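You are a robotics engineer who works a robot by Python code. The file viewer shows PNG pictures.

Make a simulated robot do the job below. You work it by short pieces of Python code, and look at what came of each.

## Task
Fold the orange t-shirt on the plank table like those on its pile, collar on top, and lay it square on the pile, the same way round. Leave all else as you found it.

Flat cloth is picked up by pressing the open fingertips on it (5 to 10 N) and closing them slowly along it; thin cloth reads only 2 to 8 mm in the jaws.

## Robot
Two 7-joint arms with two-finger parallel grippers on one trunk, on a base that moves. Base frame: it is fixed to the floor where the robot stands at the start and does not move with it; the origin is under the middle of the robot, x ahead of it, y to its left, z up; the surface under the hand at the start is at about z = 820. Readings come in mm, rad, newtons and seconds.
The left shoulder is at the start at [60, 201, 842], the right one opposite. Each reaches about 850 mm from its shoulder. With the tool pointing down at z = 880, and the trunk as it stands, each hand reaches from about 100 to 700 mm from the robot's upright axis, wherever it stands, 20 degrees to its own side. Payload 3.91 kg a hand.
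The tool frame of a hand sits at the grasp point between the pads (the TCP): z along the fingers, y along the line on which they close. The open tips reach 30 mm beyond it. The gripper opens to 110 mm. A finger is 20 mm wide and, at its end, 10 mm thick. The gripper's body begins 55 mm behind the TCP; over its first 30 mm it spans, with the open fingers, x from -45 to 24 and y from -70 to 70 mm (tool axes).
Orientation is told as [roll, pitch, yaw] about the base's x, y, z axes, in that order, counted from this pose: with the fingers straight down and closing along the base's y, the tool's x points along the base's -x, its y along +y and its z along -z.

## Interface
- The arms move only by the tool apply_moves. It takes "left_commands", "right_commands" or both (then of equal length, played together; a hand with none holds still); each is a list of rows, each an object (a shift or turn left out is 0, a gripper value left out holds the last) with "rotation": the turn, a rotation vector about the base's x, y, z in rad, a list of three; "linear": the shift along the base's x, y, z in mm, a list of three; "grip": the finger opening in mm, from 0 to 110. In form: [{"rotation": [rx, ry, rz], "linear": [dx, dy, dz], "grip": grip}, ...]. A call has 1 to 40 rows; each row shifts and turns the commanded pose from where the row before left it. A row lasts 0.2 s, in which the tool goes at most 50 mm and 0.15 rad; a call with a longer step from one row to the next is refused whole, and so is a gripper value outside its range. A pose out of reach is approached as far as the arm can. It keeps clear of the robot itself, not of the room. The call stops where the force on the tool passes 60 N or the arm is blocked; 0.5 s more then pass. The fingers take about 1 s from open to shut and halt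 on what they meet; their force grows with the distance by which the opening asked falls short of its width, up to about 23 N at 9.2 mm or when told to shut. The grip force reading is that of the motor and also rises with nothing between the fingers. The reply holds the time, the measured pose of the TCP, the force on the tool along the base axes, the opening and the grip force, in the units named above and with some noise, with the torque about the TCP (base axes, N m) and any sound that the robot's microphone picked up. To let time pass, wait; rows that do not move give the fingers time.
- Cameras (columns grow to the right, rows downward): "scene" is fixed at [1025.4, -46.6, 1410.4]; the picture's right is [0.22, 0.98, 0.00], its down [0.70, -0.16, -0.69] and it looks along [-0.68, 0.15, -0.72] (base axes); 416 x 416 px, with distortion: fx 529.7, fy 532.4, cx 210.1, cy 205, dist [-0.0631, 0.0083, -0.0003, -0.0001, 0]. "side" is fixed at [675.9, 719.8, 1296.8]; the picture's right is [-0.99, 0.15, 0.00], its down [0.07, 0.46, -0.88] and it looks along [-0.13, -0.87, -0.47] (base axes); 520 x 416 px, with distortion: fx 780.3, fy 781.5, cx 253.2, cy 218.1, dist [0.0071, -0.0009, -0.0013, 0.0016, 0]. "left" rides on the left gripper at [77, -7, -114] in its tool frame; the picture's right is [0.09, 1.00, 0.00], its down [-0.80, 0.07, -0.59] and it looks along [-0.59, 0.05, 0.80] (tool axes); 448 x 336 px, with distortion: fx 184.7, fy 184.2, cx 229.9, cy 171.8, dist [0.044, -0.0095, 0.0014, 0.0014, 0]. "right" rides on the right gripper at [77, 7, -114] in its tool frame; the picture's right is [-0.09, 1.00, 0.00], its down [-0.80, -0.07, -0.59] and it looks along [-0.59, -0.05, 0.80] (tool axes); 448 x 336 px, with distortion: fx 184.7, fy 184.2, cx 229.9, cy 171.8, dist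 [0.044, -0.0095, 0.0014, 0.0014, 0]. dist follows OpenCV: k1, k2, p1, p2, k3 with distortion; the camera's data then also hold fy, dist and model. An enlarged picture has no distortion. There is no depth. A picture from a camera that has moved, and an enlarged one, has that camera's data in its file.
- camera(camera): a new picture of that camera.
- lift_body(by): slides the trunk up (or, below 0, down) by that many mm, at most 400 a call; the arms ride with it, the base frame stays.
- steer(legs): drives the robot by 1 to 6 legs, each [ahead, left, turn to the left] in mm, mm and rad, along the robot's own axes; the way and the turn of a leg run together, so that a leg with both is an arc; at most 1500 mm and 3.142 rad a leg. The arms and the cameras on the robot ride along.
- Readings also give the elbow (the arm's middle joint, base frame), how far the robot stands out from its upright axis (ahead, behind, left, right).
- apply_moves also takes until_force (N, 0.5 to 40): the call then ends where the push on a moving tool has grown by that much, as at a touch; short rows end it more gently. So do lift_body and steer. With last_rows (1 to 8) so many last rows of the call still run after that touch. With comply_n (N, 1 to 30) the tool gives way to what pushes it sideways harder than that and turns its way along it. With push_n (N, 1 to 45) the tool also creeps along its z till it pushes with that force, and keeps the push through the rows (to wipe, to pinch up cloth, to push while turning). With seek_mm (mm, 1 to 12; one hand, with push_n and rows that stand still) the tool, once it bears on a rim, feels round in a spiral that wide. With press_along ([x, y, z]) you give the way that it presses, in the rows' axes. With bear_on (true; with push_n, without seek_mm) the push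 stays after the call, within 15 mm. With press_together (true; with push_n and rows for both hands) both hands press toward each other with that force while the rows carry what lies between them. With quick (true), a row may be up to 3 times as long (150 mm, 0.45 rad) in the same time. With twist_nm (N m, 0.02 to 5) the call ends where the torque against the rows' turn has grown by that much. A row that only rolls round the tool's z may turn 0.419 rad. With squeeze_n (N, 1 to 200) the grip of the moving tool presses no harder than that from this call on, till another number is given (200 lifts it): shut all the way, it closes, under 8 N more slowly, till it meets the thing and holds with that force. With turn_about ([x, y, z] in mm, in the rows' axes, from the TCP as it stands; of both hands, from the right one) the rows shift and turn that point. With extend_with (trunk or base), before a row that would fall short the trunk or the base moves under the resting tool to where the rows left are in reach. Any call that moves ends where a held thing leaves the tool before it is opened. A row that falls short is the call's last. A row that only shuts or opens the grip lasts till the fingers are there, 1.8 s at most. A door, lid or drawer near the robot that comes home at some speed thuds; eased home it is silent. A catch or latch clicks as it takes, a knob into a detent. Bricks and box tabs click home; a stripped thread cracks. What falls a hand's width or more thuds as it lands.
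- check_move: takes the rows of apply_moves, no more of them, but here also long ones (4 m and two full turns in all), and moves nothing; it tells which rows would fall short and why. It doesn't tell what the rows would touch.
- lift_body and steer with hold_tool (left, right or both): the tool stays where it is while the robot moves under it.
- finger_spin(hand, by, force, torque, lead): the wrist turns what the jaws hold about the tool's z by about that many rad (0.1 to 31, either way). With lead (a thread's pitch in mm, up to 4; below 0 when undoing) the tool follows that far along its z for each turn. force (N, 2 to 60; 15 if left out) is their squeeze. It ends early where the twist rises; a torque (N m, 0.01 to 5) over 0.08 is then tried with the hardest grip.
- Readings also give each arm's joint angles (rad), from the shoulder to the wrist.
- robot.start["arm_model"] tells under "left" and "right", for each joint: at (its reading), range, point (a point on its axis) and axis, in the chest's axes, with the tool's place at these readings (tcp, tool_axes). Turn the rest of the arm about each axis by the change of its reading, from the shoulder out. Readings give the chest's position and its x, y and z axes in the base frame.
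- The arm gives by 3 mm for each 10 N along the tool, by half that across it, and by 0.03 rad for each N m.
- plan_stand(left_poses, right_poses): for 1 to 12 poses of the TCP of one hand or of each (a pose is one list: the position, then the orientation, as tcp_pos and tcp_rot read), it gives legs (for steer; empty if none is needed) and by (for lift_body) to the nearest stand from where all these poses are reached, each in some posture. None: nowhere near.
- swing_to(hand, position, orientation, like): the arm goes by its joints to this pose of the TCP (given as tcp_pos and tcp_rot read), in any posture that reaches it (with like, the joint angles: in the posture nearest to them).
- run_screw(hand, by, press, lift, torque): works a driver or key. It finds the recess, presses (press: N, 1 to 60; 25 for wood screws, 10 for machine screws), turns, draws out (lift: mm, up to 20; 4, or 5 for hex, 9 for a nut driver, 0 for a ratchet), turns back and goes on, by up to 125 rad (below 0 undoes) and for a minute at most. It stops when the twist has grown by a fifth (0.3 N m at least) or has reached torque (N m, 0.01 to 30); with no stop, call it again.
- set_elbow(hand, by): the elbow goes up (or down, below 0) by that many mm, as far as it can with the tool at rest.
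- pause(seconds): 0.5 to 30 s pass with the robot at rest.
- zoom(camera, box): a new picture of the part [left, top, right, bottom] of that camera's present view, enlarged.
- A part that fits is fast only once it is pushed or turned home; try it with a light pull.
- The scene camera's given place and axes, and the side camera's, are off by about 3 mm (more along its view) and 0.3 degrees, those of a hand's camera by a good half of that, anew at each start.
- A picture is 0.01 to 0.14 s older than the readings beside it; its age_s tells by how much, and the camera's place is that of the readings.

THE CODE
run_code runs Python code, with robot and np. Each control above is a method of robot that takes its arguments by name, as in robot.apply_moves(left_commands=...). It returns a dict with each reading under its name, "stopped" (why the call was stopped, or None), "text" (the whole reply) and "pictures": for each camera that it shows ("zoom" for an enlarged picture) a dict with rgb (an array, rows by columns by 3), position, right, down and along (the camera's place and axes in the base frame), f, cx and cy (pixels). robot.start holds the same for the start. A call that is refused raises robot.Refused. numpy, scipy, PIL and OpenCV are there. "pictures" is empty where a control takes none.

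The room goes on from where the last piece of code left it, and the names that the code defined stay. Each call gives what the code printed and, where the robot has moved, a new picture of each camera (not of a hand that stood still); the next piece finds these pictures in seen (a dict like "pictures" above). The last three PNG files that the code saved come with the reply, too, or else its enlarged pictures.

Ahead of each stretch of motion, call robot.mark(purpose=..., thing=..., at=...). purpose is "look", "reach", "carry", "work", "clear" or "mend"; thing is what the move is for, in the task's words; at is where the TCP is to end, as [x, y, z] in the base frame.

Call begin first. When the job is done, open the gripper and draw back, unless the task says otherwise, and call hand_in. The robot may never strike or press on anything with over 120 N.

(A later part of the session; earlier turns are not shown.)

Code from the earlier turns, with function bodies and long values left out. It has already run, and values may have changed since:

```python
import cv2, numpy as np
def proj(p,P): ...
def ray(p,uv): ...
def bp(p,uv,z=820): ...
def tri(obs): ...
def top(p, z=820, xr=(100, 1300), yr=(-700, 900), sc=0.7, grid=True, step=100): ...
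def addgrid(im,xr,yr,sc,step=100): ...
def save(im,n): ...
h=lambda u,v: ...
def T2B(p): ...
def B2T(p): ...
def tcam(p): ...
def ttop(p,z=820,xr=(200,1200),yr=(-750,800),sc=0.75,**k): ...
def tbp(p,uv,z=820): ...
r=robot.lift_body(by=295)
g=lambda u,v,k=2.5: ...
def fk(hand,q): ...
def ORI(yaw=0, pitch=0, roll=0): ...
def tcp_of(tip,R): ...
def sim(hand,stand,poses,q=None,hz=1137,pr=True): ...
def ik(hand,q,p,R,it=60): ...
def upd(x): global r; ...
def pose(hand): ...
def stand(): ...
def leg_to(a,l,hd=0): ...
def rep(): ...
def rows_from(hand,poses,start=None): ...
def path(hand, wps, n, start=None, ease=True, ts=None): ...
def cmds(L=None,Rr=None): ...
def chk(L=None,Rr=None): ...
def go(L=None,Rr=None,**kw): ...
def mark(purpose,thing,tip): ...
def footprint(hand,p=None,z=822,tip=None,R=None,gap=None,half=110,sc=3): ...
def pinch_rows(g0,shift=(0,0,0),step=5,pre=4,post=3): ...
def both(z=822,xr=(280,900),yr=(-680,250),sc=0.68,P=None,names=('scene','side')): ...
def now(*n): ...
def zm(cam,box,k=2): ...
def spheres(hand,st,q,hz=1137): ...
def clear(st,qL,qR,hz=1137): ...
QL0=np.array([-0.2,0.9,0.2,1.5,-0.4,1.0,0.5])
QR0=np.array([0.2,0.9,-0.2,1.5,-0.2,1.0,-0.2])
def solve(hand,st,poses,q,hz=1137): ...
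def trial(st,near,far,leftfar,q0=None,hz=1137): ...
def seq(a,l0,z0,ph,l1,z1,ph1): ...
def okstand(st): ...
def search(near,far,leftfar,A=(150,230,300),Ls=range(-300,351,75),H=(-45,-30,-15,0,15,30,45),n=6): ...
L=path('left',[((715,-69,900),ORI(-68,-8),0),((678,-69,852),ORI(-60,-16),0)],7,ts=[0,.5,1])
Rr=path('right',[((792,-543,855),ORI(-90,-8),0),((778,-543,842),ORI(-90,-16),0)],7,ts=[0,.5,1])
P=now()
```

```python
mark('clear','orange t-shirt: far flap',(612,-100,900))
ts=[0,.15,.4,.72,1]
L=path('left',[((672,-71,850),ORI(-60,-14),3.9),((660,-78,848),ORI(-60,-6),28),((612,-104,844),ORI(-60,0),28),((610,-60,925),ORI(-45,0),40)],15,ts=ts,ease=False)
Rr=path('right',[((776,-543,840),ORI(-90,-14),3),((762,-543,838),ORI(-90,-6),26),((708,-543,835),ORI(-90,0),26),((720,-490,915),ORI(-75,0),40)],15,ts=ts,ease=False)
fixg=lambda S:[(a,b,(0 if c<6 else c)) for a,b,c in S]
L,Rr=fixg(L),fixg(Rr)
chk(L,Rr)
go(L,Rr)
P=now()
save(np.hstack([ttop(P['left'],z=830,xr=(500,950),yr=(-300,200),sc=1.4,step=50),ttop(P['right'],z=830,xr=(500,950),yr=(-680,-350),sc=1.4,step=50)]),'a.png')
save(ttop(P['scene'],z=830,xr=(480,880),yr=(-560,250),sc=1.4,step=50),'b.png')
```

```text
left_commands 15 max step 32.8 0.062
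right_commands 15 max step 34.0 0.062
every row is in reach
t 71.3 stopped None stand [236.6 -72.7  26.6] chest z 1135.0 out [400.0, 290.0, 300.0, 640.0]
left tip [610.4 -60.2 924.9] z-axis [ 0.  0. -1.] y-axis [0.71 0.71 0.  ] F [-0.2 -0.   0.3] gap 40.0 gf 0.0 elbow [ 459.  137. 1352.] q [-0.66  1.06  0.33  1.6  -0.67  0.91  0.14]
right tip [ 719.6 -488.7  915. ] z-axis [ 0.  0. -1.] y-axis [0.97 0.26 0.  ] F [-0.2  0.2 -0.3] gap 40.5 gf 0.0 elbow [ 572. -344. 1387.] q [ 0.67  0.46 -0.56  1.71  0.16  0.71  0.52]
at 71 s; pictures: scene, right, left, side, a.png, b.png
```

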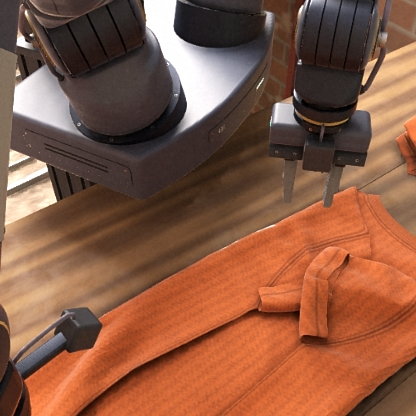

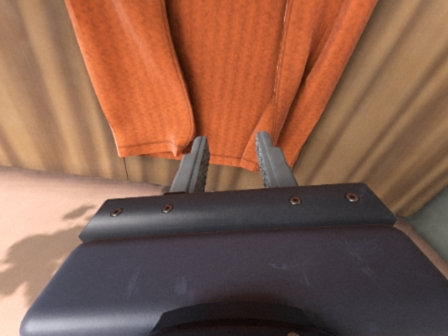

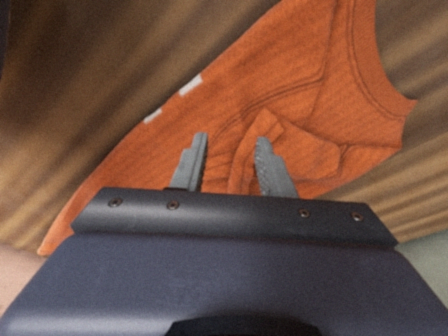

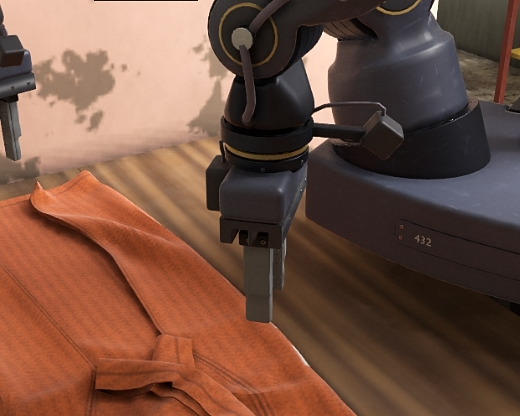

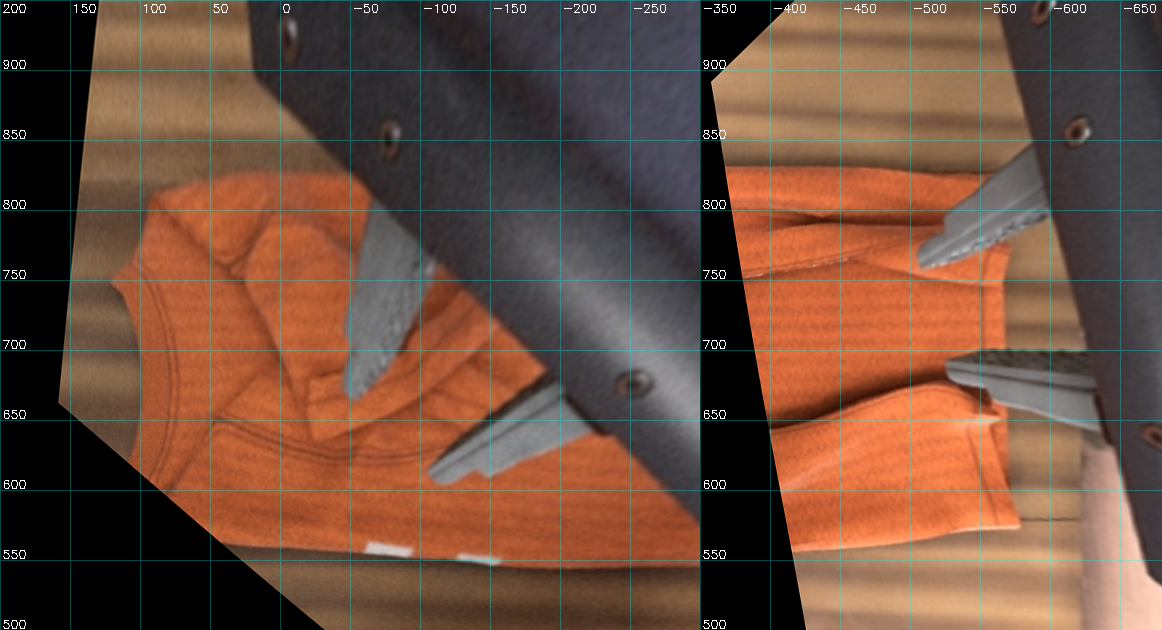

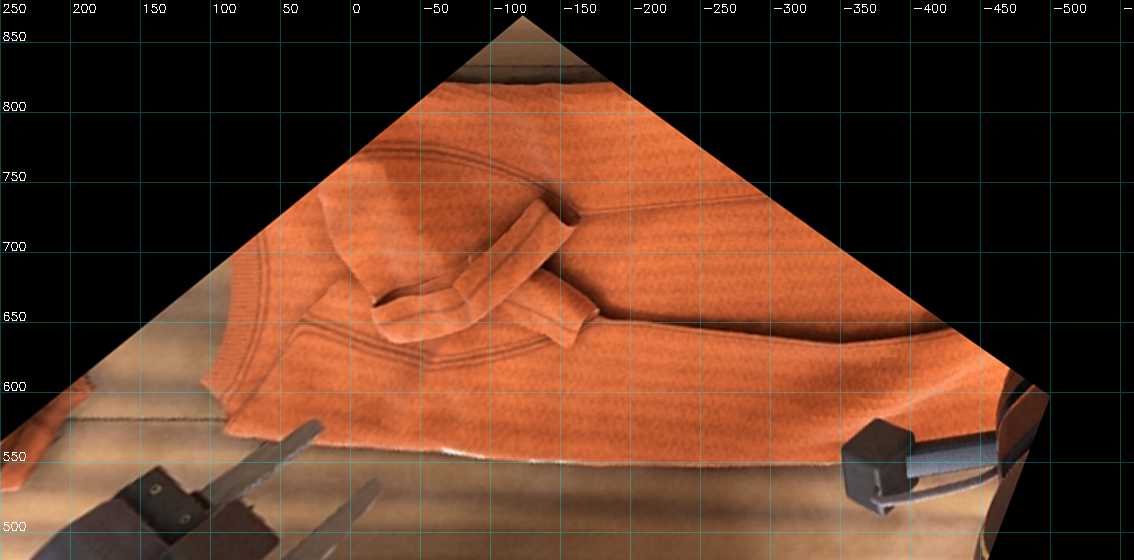

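```python
Pstrip=P
for lend,ph in ((-170,55),(-250,55),(-170,45)):
  for leftfar in (True,False):
    print('left far' if leftfar else 'right far',lend,ph)
    search(seq(590,lend+280,1100,0,lend,845,ph),seq(780,lend+280,1100,0,lend,845,ph),leftfar,A=(170,230,270,310),Ls=range(-325,151,50),n=4)
```

```text
left far -170 55
   (22, (310, 25, -30), [12, 90, 59], 0.58, 1.98)
   (7, (270, 25, -45), [-3, 133, 82], 0.79, 1.79)
   (0, (310, -25, -30), [-10, 47, 41], 0.53, 1.76)
   (-2, (270, -25, -30), [-12, 60, 73], 0.62, 1.82)
right far -170 55
   (46, (270, -75, 0), [36, 73, 73], 0.75, 1.71)
   (38, (230, -125, 15), [30, 58, 63], 0.69, 1.7)
   (36, (230, -75, 15), [27, 93, 46], 0.72, 1.87)
   (36, (270, -25, 0), [26, 109, 76], 0.77, 1.89)
left far -250 55
   (17, (270, -25, -45), [7, 80, 97], 0.82, 1.92)
   (1, (270, -75, -45), [-9, 36, 72], 0.77, 1.72)
   (-7, (230, -75, -45), [-17, 56, 105], 0.86, 1.78)
   (-16, (270, -75, -30), [-4, 4, 83], 0.64, 1.99)
right far -250 55
   (22, (310, -75, -15), [12, 46, 52], 0.82, 1.81)
   (17, (230, -125, 0), [8, 37, 107], 0.85, 1.86)
   (15, (310, -75, 0), [32, 35, 46], 0.69, 1.97)
   (10, (270, -75, -15), [0, 70, 85], 0.92, 1.86)
left far -170 45
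   (23, (270, 75, -45), [13, 185, 105], 0.86, 1.74)
   (22, (310, 25, -30), [12, 104, 57], 0.61, 1.7)
   (11, (270, 25, -30), [1, 115, 89], 0.69, 1.79)
   (10, (230, 75, -45), [0, 202, 137], 0.94, 1.86)
right far -170 45
   (46, (270, -75, 0), [36, 96, 75], 0.69, 1.64)
   (45, (270, -125, 15), [35, 69, 56], 0.51, 1.56)
   (45, (270, -25, 0), [35, 128, 77], 0.78, 1.64)
   (40, (230, -125, 15), [30, 86, 85], 0.61, 1.7)
at 71 s; pictures: none, as the robot has not moved
```

```python
def whole(a,lend=-195,p0=-50,p1=55):
    return [((a,90,900),ORI(90,0,p0+10)),((a,72,824),ORI(90,0,p0)),((a,120,960),ORI(90,0,-15)),((a,190,1160),ORI(90,0,25)),((a,20,1080),ORI(90,0,35)),((a,lend+80,930),ORI(90,0,48)),((a,lend,848),ORI(90,0,p1))]
for p0,p1 in ((-50,55),(-45,50)):
    print(p0,p1); search(whole(594,-195,p0,p1),whole(778,-195,p0,p1),False,A=(230,260,290,310),Ls=range(-125,51,35),H=(0,8,15,22,28),n=5)
st=tuple(stand())
for p0,p1 in ((-50,55),):
    a=solve('left',st,whole(594),QL0); b=solve('right',st,whole(778),QR0)
    for x,y in zip(a,b): print(round(x[1]),round(y[1]),clear(st,x[0],y[0]),x[0].round(2),y[0].round(2))
```

```text
-50 55
   (np.float64(21.999999999999996), (310, -20, 0), [15, 93, 55], 0.21, 1.97)
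   (19, (310, -55, 8), [12, 68, 29], 0.37, 1.96)
   (-7, (290, -55, 15), [-8, 88, 3], 0.45, 1.98)
   (-13, (310, -55, 15), [-23, 82, -2], 0.41, 1.93)
   (-27, (290, -90, 22), [-37, 72, -3], 0.52, 1.89)
-45 50
   (30, (290, -55, 8), [20, 87, 52], 0.33, 1.86)
   (22, (290, -20, 8), [13, 116, 32], 0.22, 1.96)
   (22, (310, -55, 8), [12, 79, 34], 0.28, 1.78)
   (16, (260, -55, 15), [7, 108, 26], 0.44, 1.91)
   (15, (290, -90, 15), [5, 68, 36], 0.47, 1.95)
0 0 (46, 240, 177) [0.02 0.95 0.22 1.76 0.22 0.71 1.1 ] [-0.39  1.49 -0.15  0.64 -0.59  1.73 -0.59]
0 0 (24, 240, 175) [0.19 1.23 0.29 1.64 0.24 0.69 0.92] [-0.33  1.82 -0.22  0.28 -0.65  1.87 -0.65]
0 0 (53, 240, 174) [-0.44  0.72 -0.1   1.81 -0.    0.76  1.49] [-0.35  1.13 -0.02  0.99 -0.49  1.39 -0.57]
0 0 (45, 240, 276) [-0.96  0.53 -0.37  1.56 -0.54  1.4   1.87] [-0.22  0.74  0.24  1.06 -0.21  1.17 -0.69]
0 0 (33, 240, 160) [-1.22  0.92 -0.28  1.46 -0.48  1.45  2.26] [ 0.35  0.44  0.37  1.68  0.08  0.8  -1.23]
0 0 (-13, 178, 62) [-1.36  1.56 -0.22  0.93 -0.42  1.64  2.47] [ 1.02  0.71  0.53  1.79  0.32  0.68 -2.03]
29 0 (-11, 122, -7) [-1.35  2.05  0.07  0.19 -0.72  2.    2.47] [ 1.24  0.97  0.52  1.59  0.29  0.86 -2.28]
at 71 s; pictures: none, as the robot has not moved
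```

```python
def whole(a0,a,lend=-195,p0=-48,p1=54):
    return [((a0,50,900),ORI(90,0,p0+10)),((a0,67,830),ORI(90,0,p0)),((a,67,830),ORI(90,0,p0)),((a,110,960),ORI(90,0,-15)),((a,190,1160),ORI(90,0,25)),((a,20,1080),ORI(90,0,35)),((a,lend+80,930),ORI(90,0,48)),((a,lend,848),ORI(90,0,p1))]
search(whole(580,598),whole(799,781),False,A=(280,295,310,325),Ls=range(-70,11,20),H=(-4,0,4,8,12),n=6)
pz,iz=zm('left',[270,0,448,200]); 
save(ttop(pz,z=826,xr=(520,880),yr=(-60,180),sc=3,step=20),'a.png')
pz2,iz2=zm('scene',[296,150,416,290])
save(ttop(pz2,z=826,xr=(520,800),yr=(-60,260),sc=3,step=20),'b.png')
```

```text
(21, (310, -50, 8), [14, 75, 31], 0.23, 1.9)
   (np.float64(14.000000000000002), (325, -50, 4), [26, 66, 31], 0.17, 1.96)
   (14, (325, -50, 8), [7, 70, 24], 0.2, 1.86)
   (12, (310, -70, 12), [2, 63, 23], 0.32, 1.95)
   (9, (310, -30, 8), [2, 94, 19], 0.18, 1.98)
   (np.float64(8.000000000000002), (310, -30, 4), [25, 89, 40], 0.14, 1.94)
at 71 s; pictures: a.png, b.png
```

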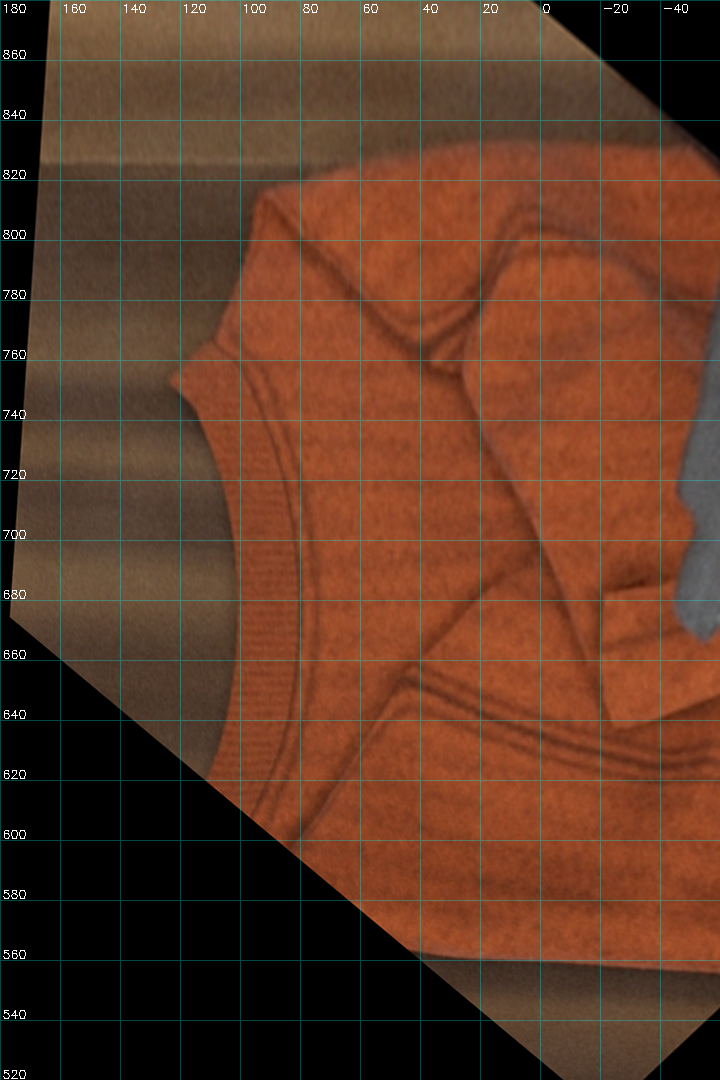

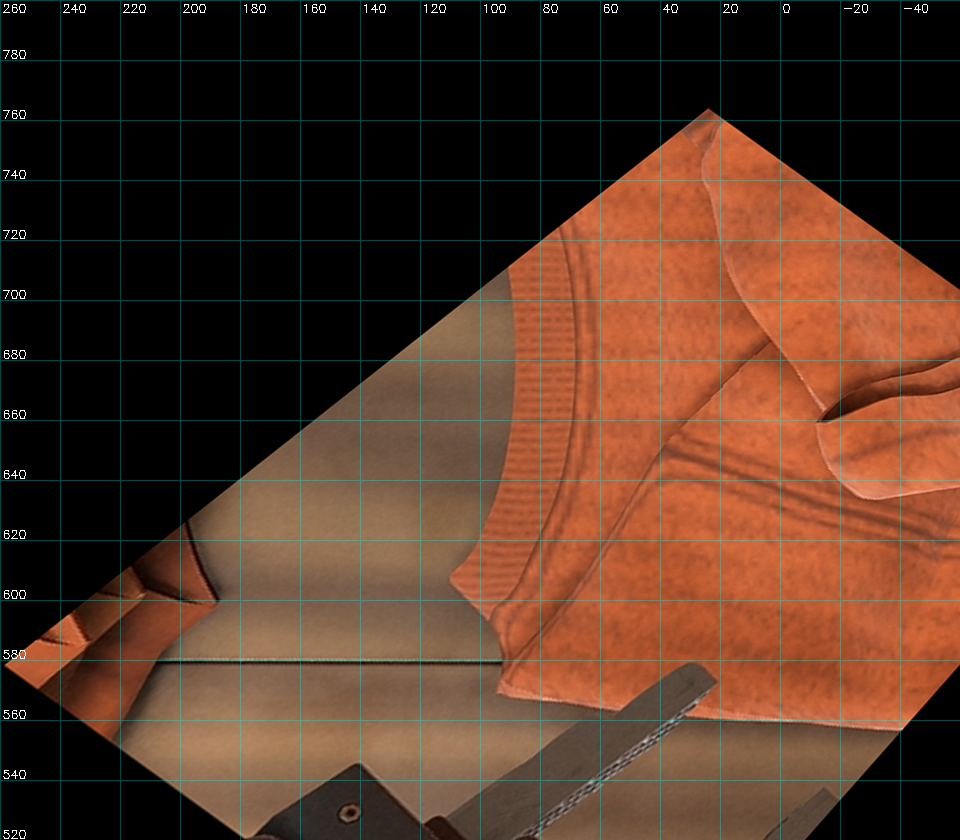

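```python
mark('reach','orange t-shirt: shoulders',(580,70,860))
upd(robot.steer(legs=[leg_to(272,-45,24)])); rep()
ts=[0,.45,.85,1]
L=path('left',[((600,10,950),ORI(40,0,-15),44),((582,76,895),ORI(88,0,-44),46),((582,74,856),ORI(90,0,-48),46)],26,ts=ts,ease=False)
Rr=path('right',[((810,-210,965),ORI(8,0,-15),44),((800,55,905),ORI(82,0,-44),46),((799,66,856),ORI(90,0,-48),46)],26,ts=ts,ease=False)
chk(L,Rr)
def preview(L,Rr,k=3,st=None,q=None):
    st=tuple(stand()) if st is None else st
    q=(r['left_joint angles'],r['right_joint angles']) if q is None else q
    a=solve('left',st,[x[:2] for x in L],q[0]); b=solve('right',st,[x[:2] for x in Rr],q[1])
    for i,(x,y) in enumerate(zip(a,b)):
        if (len(a)-1-i)%k==0: print(i,round(x[1]),round(y[1]),clear(st,x[0],y[0]),x[0].round(2),y[0].round(2))
    return a[-1][0],b[-1][0]
preview(L,Rr);
```

```text
t 72.6 stopped None stand [271.1 -42.9  23.8] chest z 1135.0 out [400.0, 290.0, 300.0, 640.0]
left tip [645.6 -49.1 924.5] z-axis [ 0.  0. -1.] y-axis [0.74 0.67 0.  ] F [0.  0.1 0.1] gap 40.0 gf 0.0 elbow [ 503.  154. 1352.] q [-0.66  1.06  0.33  1.6  -0.67  0.91  0.14]
right tip [ 735.3 -482.3  914.9] z-axis [ 0.  0. -1.] y-axis [0.98 0.22 0.  ] F [-0.3  0.5  0. ] gap 40.5 gf 0.0 elbow [ 594. -331. 1387.] q [ 0.67  0.46 -0.56  1.71  0.16  0.71  0.52]
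left_commands 26 max step 11.8 0.132
right_commands 26 max step 34.3 0.132
every row is in reach
1 0 0 (167, 161, 105) [-0.65  1.02  0.3   1.63 -0.58  0.89  0.32] [ 0.5   0.45 -0.57  1.73  0.    0.73  0.53]
4 0 0 (172, 225, 91) [-0.62  0.94  0.25  1.71 -0.45  0.83  0.58] [ 0.27  0.44 -0.56  1.76 -0.2   0.77  0.52]
7 0 0 (160, 232, 85) [-0.6   0.86  0.2   1.81 -0.33  0.73  0.83] [ 0.09  0.47 -0.51  1.77 -0.36  0.83  0.47]
10 0 0 (154, 231, 87) [-0.59  0.8   0.13  1.91 -0.2   0.62  1.07] [-0.06  0.53 -0.43  1.77 -0.49  0.87  0.39]
13 0 0 (153, 221, 103) [-0.43  0.77  0.16  1.95 -0.06  0.59  1.1 ] [-0.19  0.7  -0.33  1.65 -0.53  1.06  0.27]
16 0 0 (120, 216, 115) [-0.21  0.8   0.21  1.98  0.08  0.57  1.05] [-0.29  0.96 -0.22  1.39 -0.55  1.31  0.1 ]
19 0 0 (104, 214, 118) [0.   0.86 0.26 1.99 0.2  0.55 1.  ] [-0.37  1.23 -0.15  1.08 -0.6   1.55 -0.16]
22 0 0 (95, 219, 117) [0.15 0.96 0.3  1.98 0.29 0.52 0.97] [-0.4   1.41 -0.12  0.89 -0.68  1.66 -0.41]
25 0 0 (84, 219, 118) [0.22 1.08 0.31 1.93 0.29 0.51 0.91] [-0.38  1.56 -0.12  0.74 -0.7   1.7  -0.52]
at 73 s; pictures: scene, right, left, side
```

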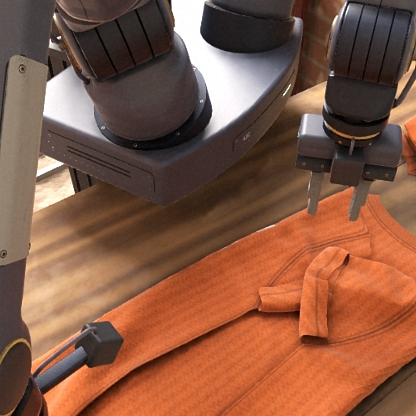

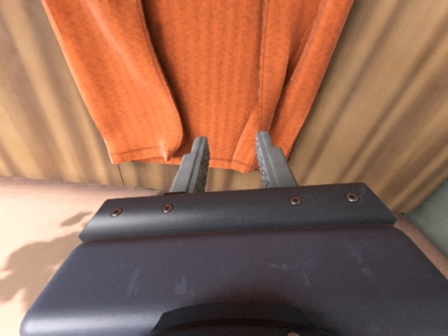

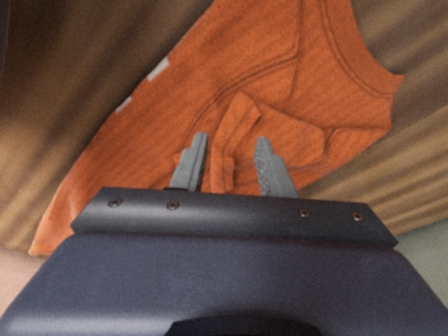

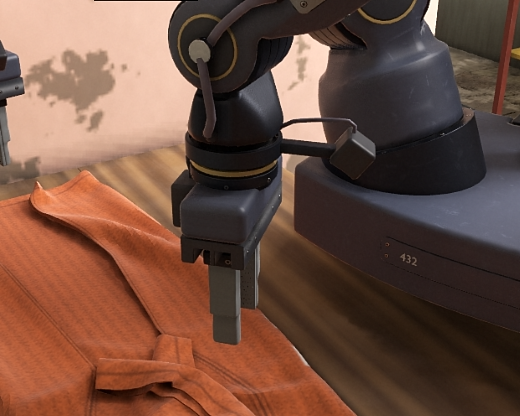

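```python
go(L,Rr)
P=now()
def fp2(hand,p,z,tip,gap,half=100,sc=3.2):
    xr=(int(tip[0])-half,int(tip[0])+half); yr=(int(tip[1])-half,int(tip[1])+half)
    im=ttop(p,z=z,xr=xr,yr=yr,sc=sc,step=20)
    for sgn in (-1,1):
        c=[np.array(tip[:2])+[sgn*(gap/2+y),x] for x,y in ((-4,0),(4,0),(4,10),(-4,10))]
        cv2.polylines(im,[np.array([[(yr[1]-q[1])*sc,(xr[1]-q[0])*sc] for q in c]).astype(np.int32)],True,(0,0,255),1)
    return im[:int(2*half*sc),:int(2*half*sc)]
save(np.hstack([fp2('left',P['left'],826,(582,80),46),fp2('right',P['right'],826,(799,72),46)]),'a.png')
```

```text
t 79.1 stopped None stand [271.2 -42.9  23.8] chest z 1135.4 out [660.0, 290.0, 390.0, 290.0]
left tip [581.3  74.  856.4] z-axis [ 0.   -0.74 -0.67] y-axis [-1. -0.  0.] F [ 1.2 -2.1  0.4] gap 46.0 gf 0.1 elbow [ 460.  387. 1268.] q [0.22 1.07 0.31 1.95 0.3  0.5  0.9 ]
right tip [798.7  64.7 855.6] z-axis [-0.   -0.74 -0.67] y-axis [-1.  0.  0.] F [-0.1  0.2  0.3] gap 46.5 gf 0.0 elbow [ 647.   28. 1191.] q [-0.38  1.53 -0.12  0.78 -0.7   1.69 -0.5 ]
at 79 s; pictures: scene, right, left, side, a.png
```

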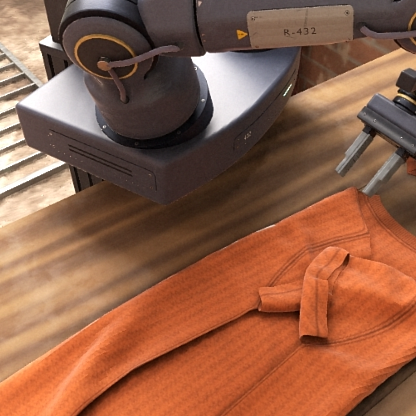

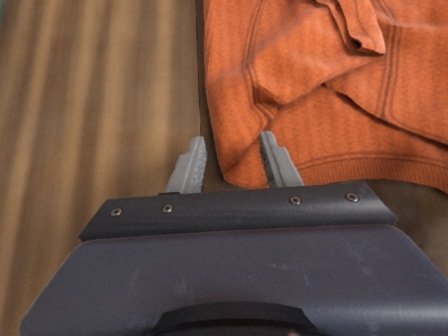

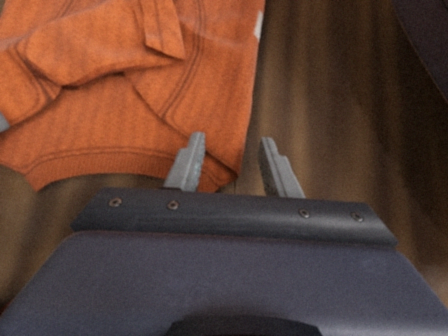

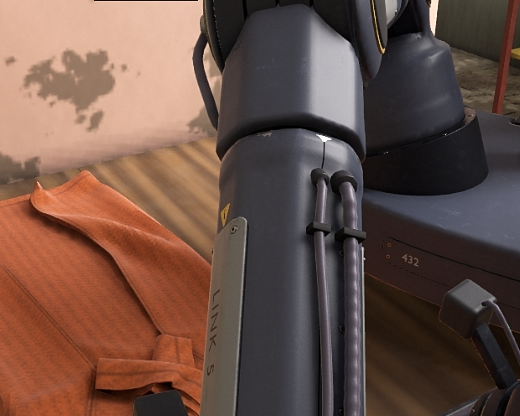

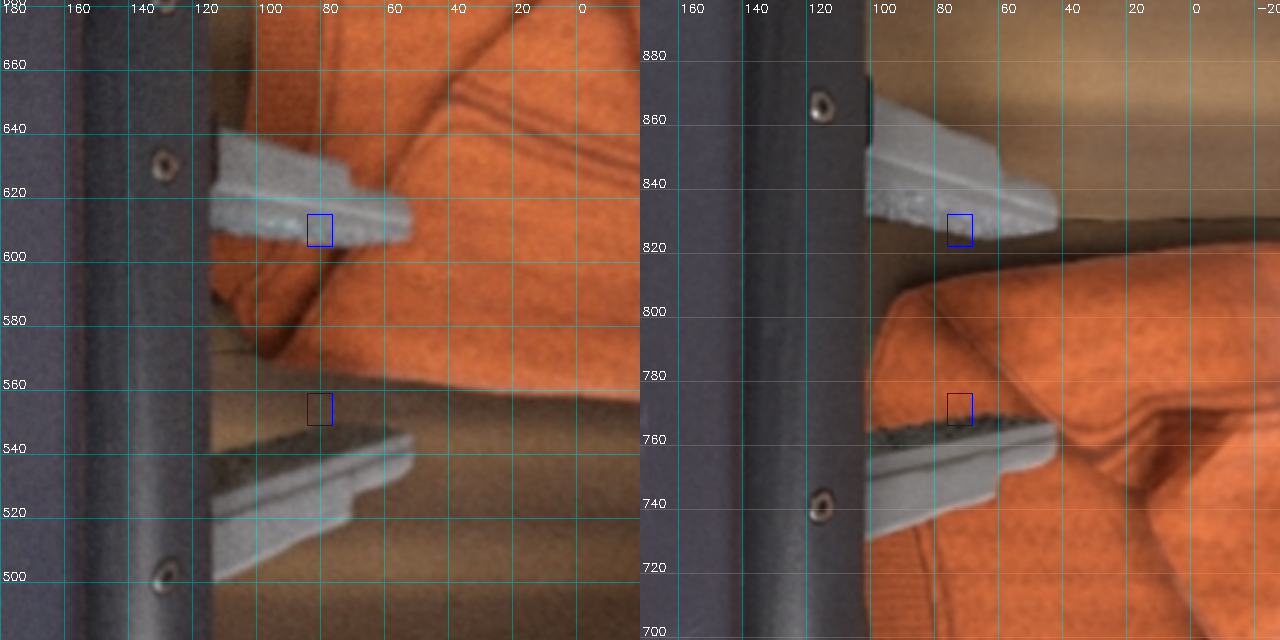

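```python
mark('work','orange t-shirt: pinch the shoulders',(599,73,829))
L=path('left',[((582,73,833),ORI(90,0,-48))],3); Rr=path('right',[((799,67,833),ORI(90,0,-48))],3)
upd(robot.apply_moves(**cmds(L,Rr)))
upd(robot.apply_moves(left_commands=pinch_rows(46,(17,0,0),pre=6),right_commands=pinch_rows(46,(-17,0,0),pre=6),push_n=6,press_along=[0,0,-1])); rep()
p1,i1=zm('left',[140,60,320,195]); p2,i2=zm('right',[150,60,330,195]); save(np.hstack([i1,i2]),'a.png')
p3,i3=zm('scene',[316,140,416,240]); save(i3,'b.png')
```

```text
t 83.9 stopped None stand [271.2 -42.9  23.8] chest z 1135.4 out [650.0, 290.0, 380.0, 290.0]
left tip [598.6  72.5 829.8] z-axis [ 0.   -0.75 -0.66] y-axis [-1. -0. -0.] F [ 0.3 -1.6  5.4] gap 7.4 gf 3.2 elbow [ 477.  385. 1240.] q [0.21 1.16 0.29 1.85 0.3  0.52 0.88]
right tip [783.3  67.7 829.2] z-axis [ 0.   -0.75 -0.67] y-axis [-1. -0. -0.] F [ 0.9 -0.5  6.5] gap 4.4 gf 20.4 elbow [ 643.   35. 1177.] q [-0.39  1.58 -0.12  0.79 -0.69  1.66 -0.46]
at 84 s; pictures: scene, right, left, side, a.png, b.png
```

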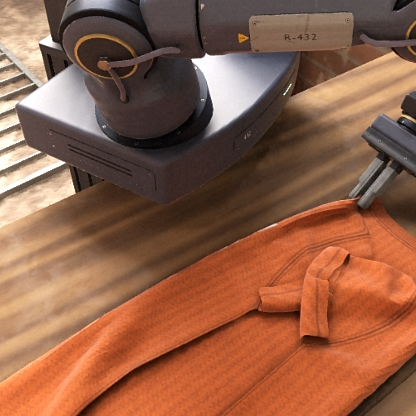

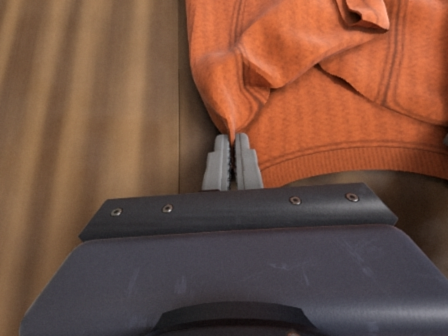

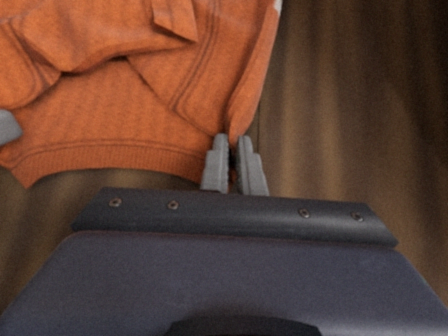

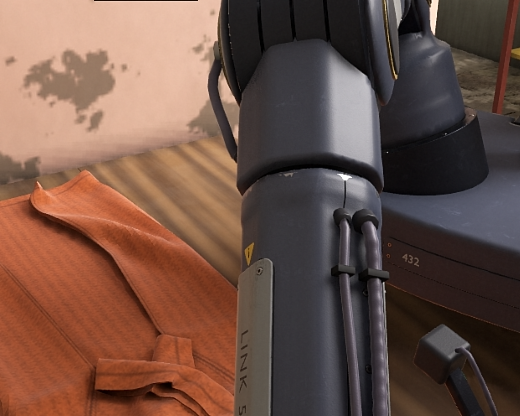

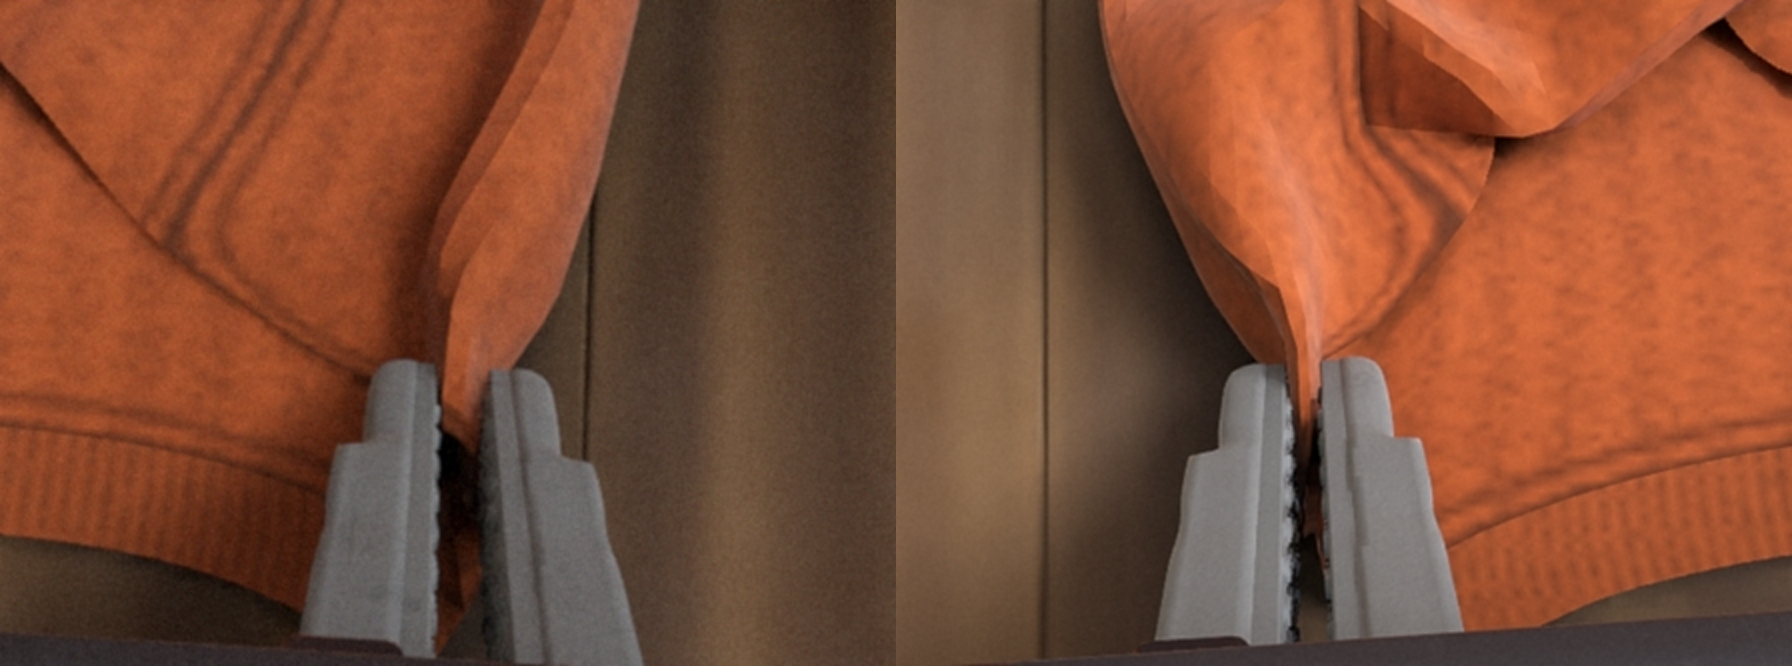

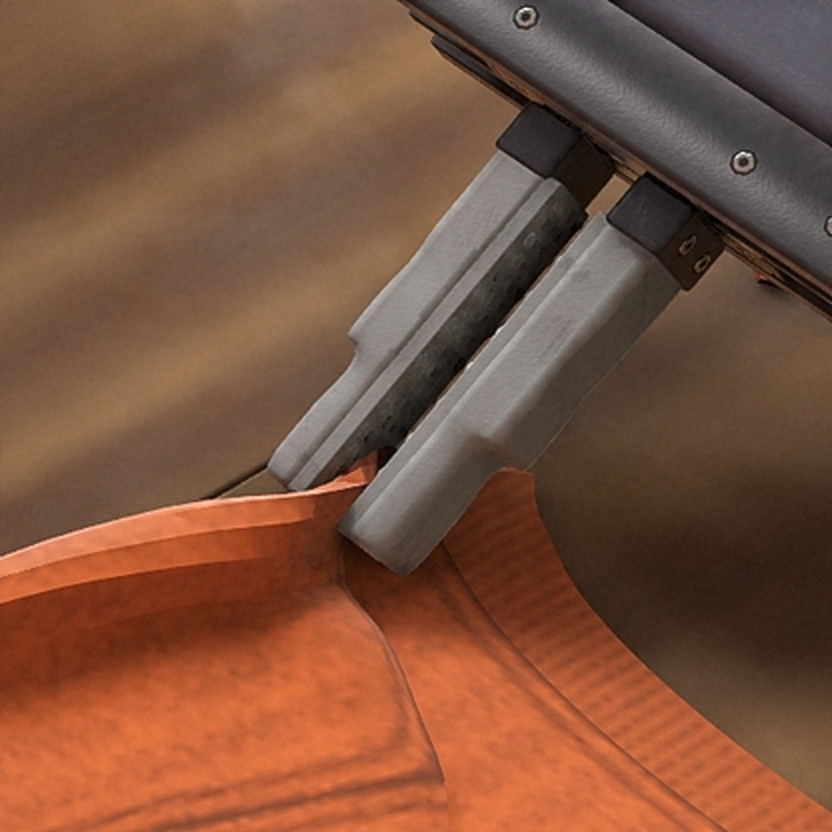

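```python
def pair(wps,n,ts=None,ease=True,aL=599,aR=783,dl=5,grip=0):
    L=path('left',[((aL,l+dl,z),ORI(90,0,ph),grip) for l,z,ph in wps],n,ts=ts,ease=ease)
    Rr=path('right',[((aR,l,z),ORI(90,0,ph),grip) for l,z,ph in wps],n,ts=ts,ease=ease)
    if grip==0: L=[(a,b,0) for a,b,c in L]; Rr=[(a,b,0) for a,b,c in Rr]
    return L,Rr
L,Rr=pair([(76,880,-40),(105,980,-18),(155,1090,8),(190,1150,22)],18)
chk(L,Rr); preview(L,Rr)
mark('work','orange t-shirt: fold the collar half over',(599,195,1150))
go(L,Rr);
```

```text
left_commands 18 max step 22.3 0.084
right_commands 18 max step 22.3 0.084
every row is in reach
2 0 0 (64, 235, 130) [0.03 0.95 0.22 1.93 0.3  0.52 1.04] [-0.4   1.39 -0.07  0.96 -0.66  1.57 -0.46]
5 0 0 (64, 235, 128) [-0.26  0.72  0.04  1.98  0.21  0.61  1.31] [-0.39  1.16 -0.01  1.11 -0.62  1.46 -0.47]
8 0 0 (61, 235, 146) [-0.57  0.56 -0.15  1.94 -0.    0.79  1.61] [-0.35  0.96  0.08  1.2  -0.54  1.36 -0.51]
11 0 0 (58, 235, 182) [-0.79  0.47 -0.26  1.86 -0.23  1.02  1.84] [-0.3   0.82  0.17  1.23 -0.45  1.28 -0.56]
14 0 0 (55, 235, 220) [-0.91  0.44 -0.31  1.77 -0.4   1.24  1.94] [-0.26  0.73  0.25  1.22 -0.35  1.21 -0.6 ]
17 0 0 (54, 235, 248) [-0.98  0.43 -0.34  1.71 -0.52  1.38  1.96] [-0.23  0.69  0.31  1.2  -0.28  1.15 -0.63]
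t 88.9 stopped None stand [271.2 -42.9  23.8] chest z 1135.4 out [610.0, 290.0, 300.0, 320.0]
left tip [ 598.6  195.3 1147.7] z-axis [-0.    0.38 -0.92] y-axis [-1. -0.  0.] F [ 0.2  0.8 -0.2] gap 4.1 gf 22.7 elbow [ 314.  189. 1465.] q [-1.01  0.43 -0.37  1.71 -0.52  1.38  1.96]
right tip [ 782.1  189.3 1147.4] z-axis [-0.    0.38 -0.92] y-axis [-1.   -0.01  0.  ] F [-0.8 -0.2 -0.9] gap 4.4 gf 20.1 elbow [ 614. -162. 1401.] q [-0.23  0.67  0.29  1.22 -0.26  1.13 -0.64]
at 89 s; pictures: scene, right, left, side
```

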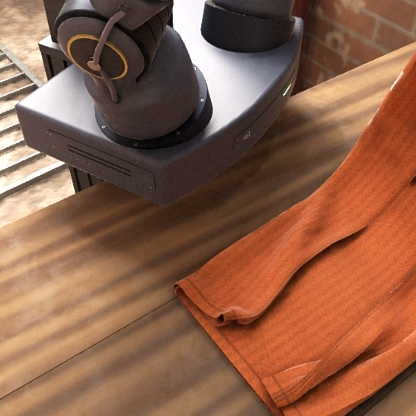

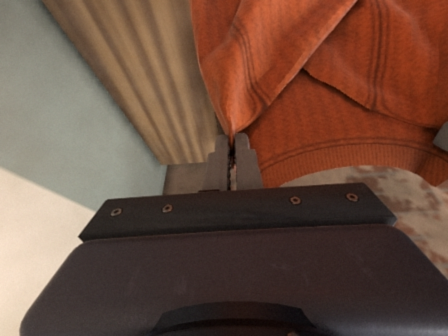

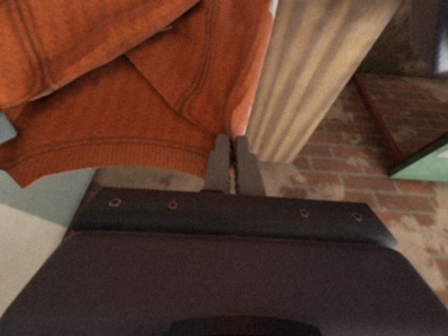

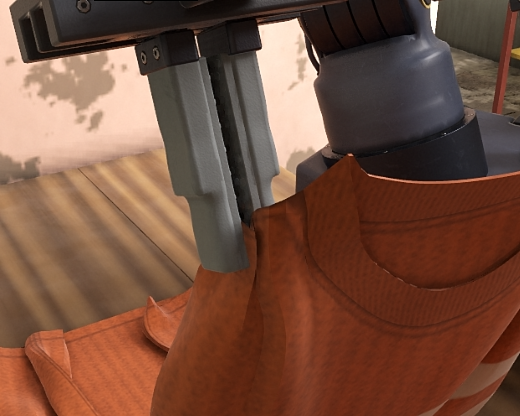

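```python
P=now()
save(ttop(P['scene'],z=826,xr=(480,880),yr=(-460,250),sc=1.6,step=50),'a.png')
save(ttop(P['side'],z=826,xr=(480,880),yr=(-460,100),sc=1.6,step=50),'b.png')
p3,i3=zm('scene',[160,60,416,416]); save(i3,'c.png')
```

```text
at 89 s; pictures: a.png, b.png, c.png
```

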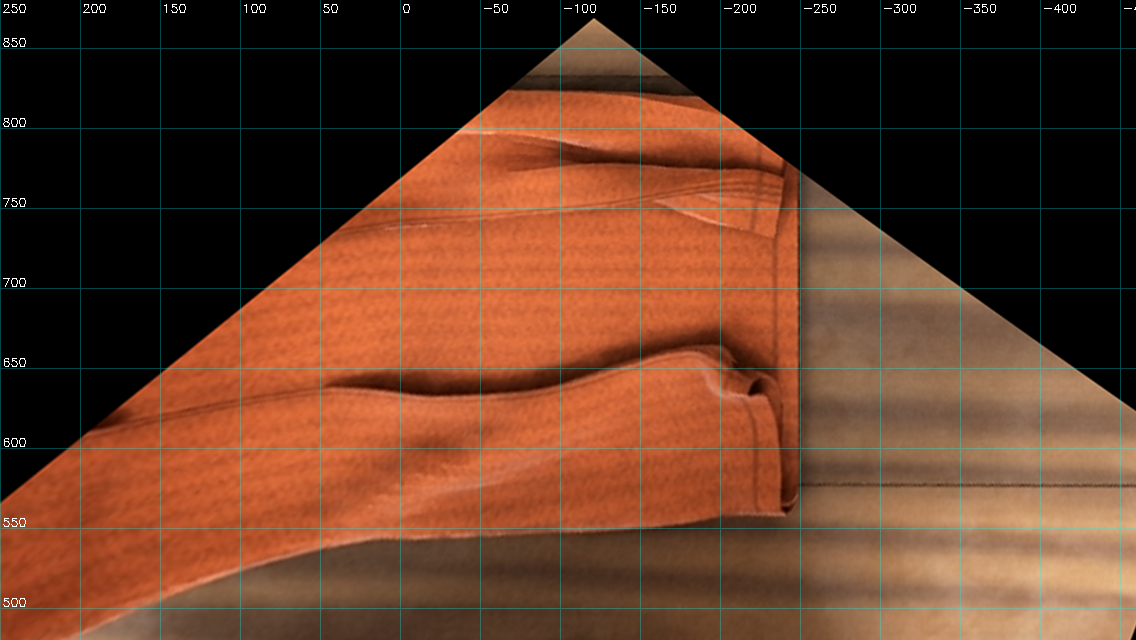

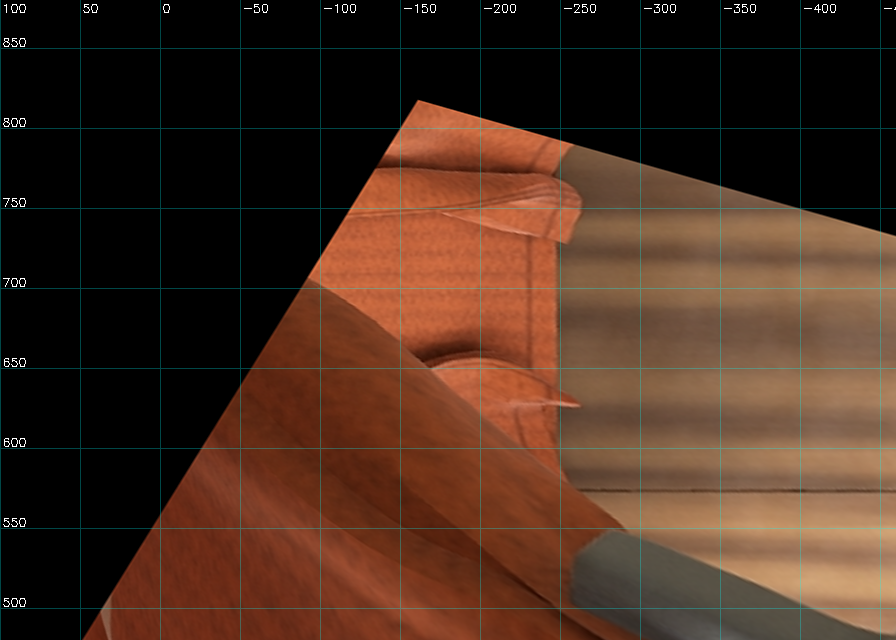

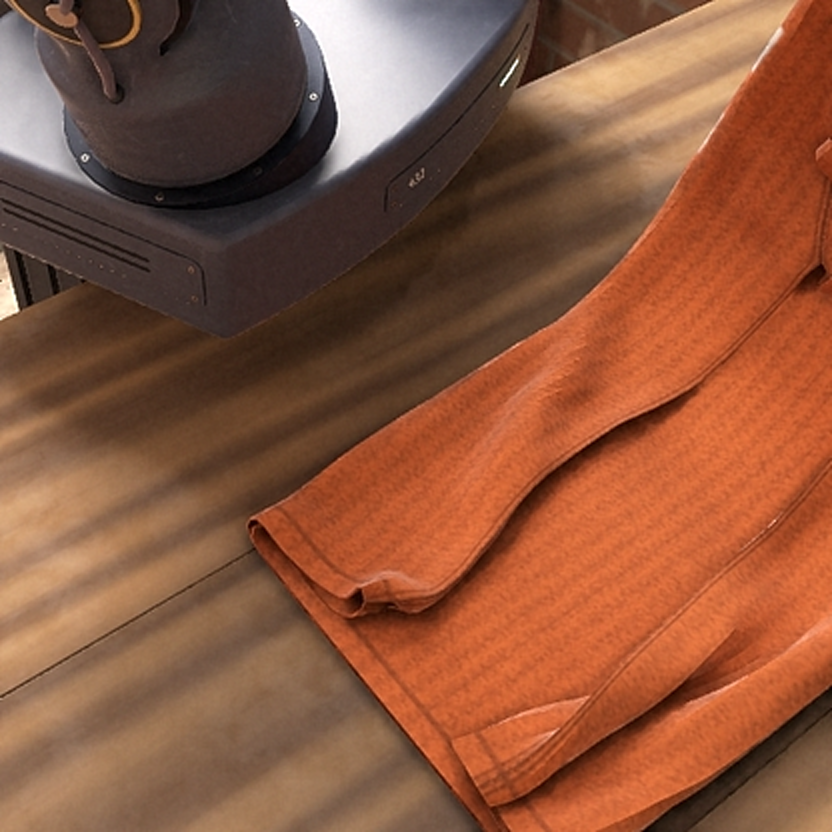

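```python
L,Rr=pair([(90,1125,27),(10,1078,32),(-30,1047,36)],9)
chk(L,Rr); q=preview(L,Rr,4)
s0=stand()
for s1 in [(280,-95,0),(290,-100,-5),(265,-110,5)]:
    print(s1); qq=q
    for f in (.33,.66,1): 
        stt=tuple(s0+(np.array(s1)-s0)*f); qq=preview(L[-1:],Rr[-1:],1,stt,qq)
    wps=[(-90,995,42),(-160,922,49),(-218,852,55),(-260,880,55)]
    preview([((599,l+5,z),ORI(90,0,ph)) for l,z,ph in wps],[((783,l,z),ORI(90,0,ph)) for l,z,ph in wps],1,s1,qq)
```

```text
left_commands 9 max step 34.1 0.034
right_commands 9 max step 34.0 0.034
every row is in reach
0 0 0 (52, 235, 237) [-1.04  0.47 -0.35  1.71 -0.51  1.39  2.01] [-0.18  0.63  0.3   1.29 -0.24  1.1  -0.68]
4 0 0 (39, 235, 178) [-1.21  0.72 -0.28  1.6  -0.44  1.43  2.26] [ 0.17  0.41  0.36  1.65 -0.07  0.9  -1.  ]
8 0 0 (34, 235, 108) [-1.31  1.03 -0.23  1.42 -0.4   1.48  2.42] [ 0.55  0.37  0.42  1.85  0.17  0.75 -1.49]
(280, -95, 0)
0 0 0 (38, 235, 113) [-1.25  0.94 -0.29  1.57 -0.39  1.43  2.46] [ 0.33  0.51  0.42  1.76  0.07  0.74 -1.35]
0 0 0 (39, 233, 115) [-1.2   0.84 -0.36  1.71 -0.39  1.38  2.5 ] [ 0.13  0.65  0.42  1.64  0.    0.75 -1.25]
0 0 0 (38, 224, 114) [-1.16  0.74 -0.43  1.87 -0.4   1.33  2.55] [-0.06  0.79  0.42  1.51 -0.05  0.79 -1.19]
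0 0 0 (41, 163, 79) [-1.18  1.03 -0.37  1.67 -0.33  1.37  2.63] [ 0.22  0.84  0.51  1.62  0.01  0.7  -1.45]
1 0 0 (41, 95, 82) [-1.18  1.39 -0.31  1.32 -0.28  1.51  2.69] [ 0.53  1.    0.58  1.61  0.02  0.7  -1.75]
2 0 0 (36, 54, 78) [-1.16  1.75 -0.29  0.84 -0.25  1.74  2.71] [ 0.72  1.2   0.6   1.47  0.    0.81 -1.97]
3 0 0 (25, 41, 86) [-1.16  1.82 -0.29  0.57 -0.25  1.95  2.68] [ 0.78  1.12  0.62  1.45  0.01  0.93 -1.98]
(290, -100, -5)
0 0 0 (38, 235, 112) [-1.25  0.92 -0.3   1.6  -0.39  1.42  2.47] [ 0.3   0.53  0.42  1.75  0.06  0.74 -1.33]
0 0 0 (39, 229, 112) [-1.2   0.8  -0.38  1.78 -0.39  1.36  2.53] [ 0.06  0.69  0.42  1.62 -0.02  0.76 -1.23]
0 0 0 (38, 222, 108) [-1.16  0.67 -0.47  1.96 -0.4   1.32  2.59] [-0.16  0.85  0.43  1.47 -0.07  0.8  -1.16]
0 0 0 (40, 159, 72) [-1.16  0.97 -0.4   1.77 -0.32  1.34  2.67] [ 0.12  0.9   0.52  1.58 -0.02  0.71 -1.41]
1 0 0 (40, 90, 76) [-1.16  1.34 -0.33  1.43 -0.25  1.46  2.73] [ 0.42  1.05  0.59  1.58 -0.01  0.7  -1.71]
2 0 0 (34, 49, 88) [-1.13  1.69 -0.31  0.99 -0.22  1.67  2.76] [ 0.62  1.24  0.6   1.45 -0.03  0.81 -1.93]
3 0 0 (23, 34, 99) [-1.13  1.73 -0.3   0.76 -0.22  1.85  2.73] [ 0.68  1.16  0.62  1.43 -0.02  0.92 -1.94]
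(265, -110, 5)
0 0 0 (38, 235, 115) [-1.25  0.95 -0.29  1.55 -0.4   1.43  2.44] [ 0.35  0.5   0.42  1.76  0.08  0.74 -1.35]
0 0 0 (40, 232, 121) [-1.2   0.86 -0.35  1.67 -0.41  1.38  2.46] [ 0.17  0.63  0.41  1.64  0.01  0.75 -1.25]
0 0 0 (39, 222, 125) [-1.15  0.77 -0.41  1.8  -0.43  1.33  2.48] [-0.01  0.76  0.4   1.51 -0.04  0.78 -1.18]
0 0 0 (42, 162, 89) [-1.18  1.05 -0.36  1.62 -0.37  1.37  2.57] [ 0.28  0.81  0.5   1.63  0.03  0.68 -1.45]
1 0 0 (43, 93, 87) [-1.2   1.41 -0.31  1.28 -0.32  1.51  2.65] [ 0.59  0.97  0.58  1.63  0.05  0.68 -1.76]
2 0 0 (35, 49, 71) [-1.18  1.77 -0.29  0.79 -0.3   1.75  2.66] [ 0.79  1.17  0.6   1.49  0.03  0.79 -1.99]
3 0 0 (29, 35, 73) [-1.19  1.85 -0.28  0.51 -0.3   1.96  2.62] [ 0.85  1.09  0.62  1.47  0.04  0.9  -1.99]
at 89 s; pictures: scene, side
```

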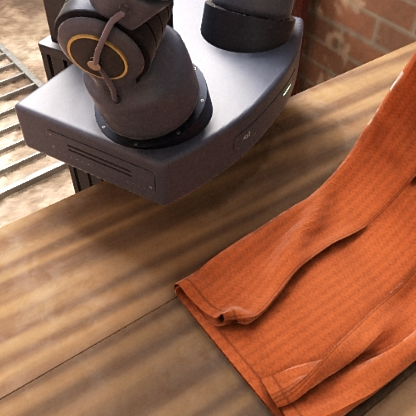

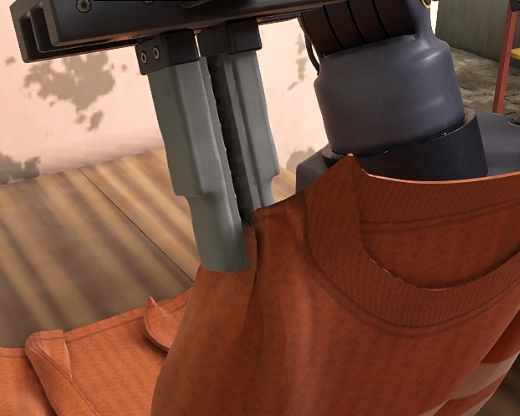

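```python
mark('work','orange t-shirt: fold the collar half over',(599,-213,852))
go(L,Rr)
upd(robot.steer(legs=[leg_to(285,-88,-1)],hold_tool='both')); rep()
P=now()
save(ttop(P['scene'],z=826,xr=(480,880),yr=(-460,250),sc=1.6,step=50),'a.png')
```

```text
t 92.3 stopped None stand [271.2 -42.9  23.8] chest z 1135.6 out [510.0, 290.0, 290.0, 440.0]
left tip [ 599.1  -25.4 1047.6] z-axis [-0.01  0.59 -0.81] y-axis [-1. -0.  0.] F [-0.4  1.1 -0.2] gap 4.1 gf 23.0 elbow [ 393.   11. 1398.] q [-1.31  1.02 -0.22  1.42 -0.4   1.49  2.42]
right tip [ 782.8  -30.7 1046.7] z-axis [-0.    0.59 -0.81] y-axis [-1.  0.  0.] F [-0.6  0.1 -0.7] gap 4.4 gf 19.7 elbow [ 568. -315. 1412.] q [ 0.55  0.36  0.41  1.86  0.19  0.75 -1.49]
t 96.5 stopped None stand [283.8 -89.7  -0.9] chest z 1135.5 out [550.0, 290.0, 290.0, 350.0]
left tip [ 598.6  -27.3 1047.5] z-axis [-0.    0.59 -0.81] y-axis [-1.    0.    0.01] F [1.1 1.6 0.4] gap 4.1 gf 23.4 elbow [ 432.    1. 1445.] q [-1.18  0.72 -0.43  1.88 -0.39  1.35  2.56]
right tip [ 782.6  -32.8 1047.6] z-axis [ 0.    0.59 -0.81] y-axis [-1.    0.01 -0.  ] F [-0.9 -0.1 -0.7] gap 4.4 gf 20.1 elbow [ 575. -367. 1369.] q [-0.06  0.77  0.43  1.54 -0.04  0.78 -1.18]
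at 97 s; pictures: scene, right, left, side, a.png
```

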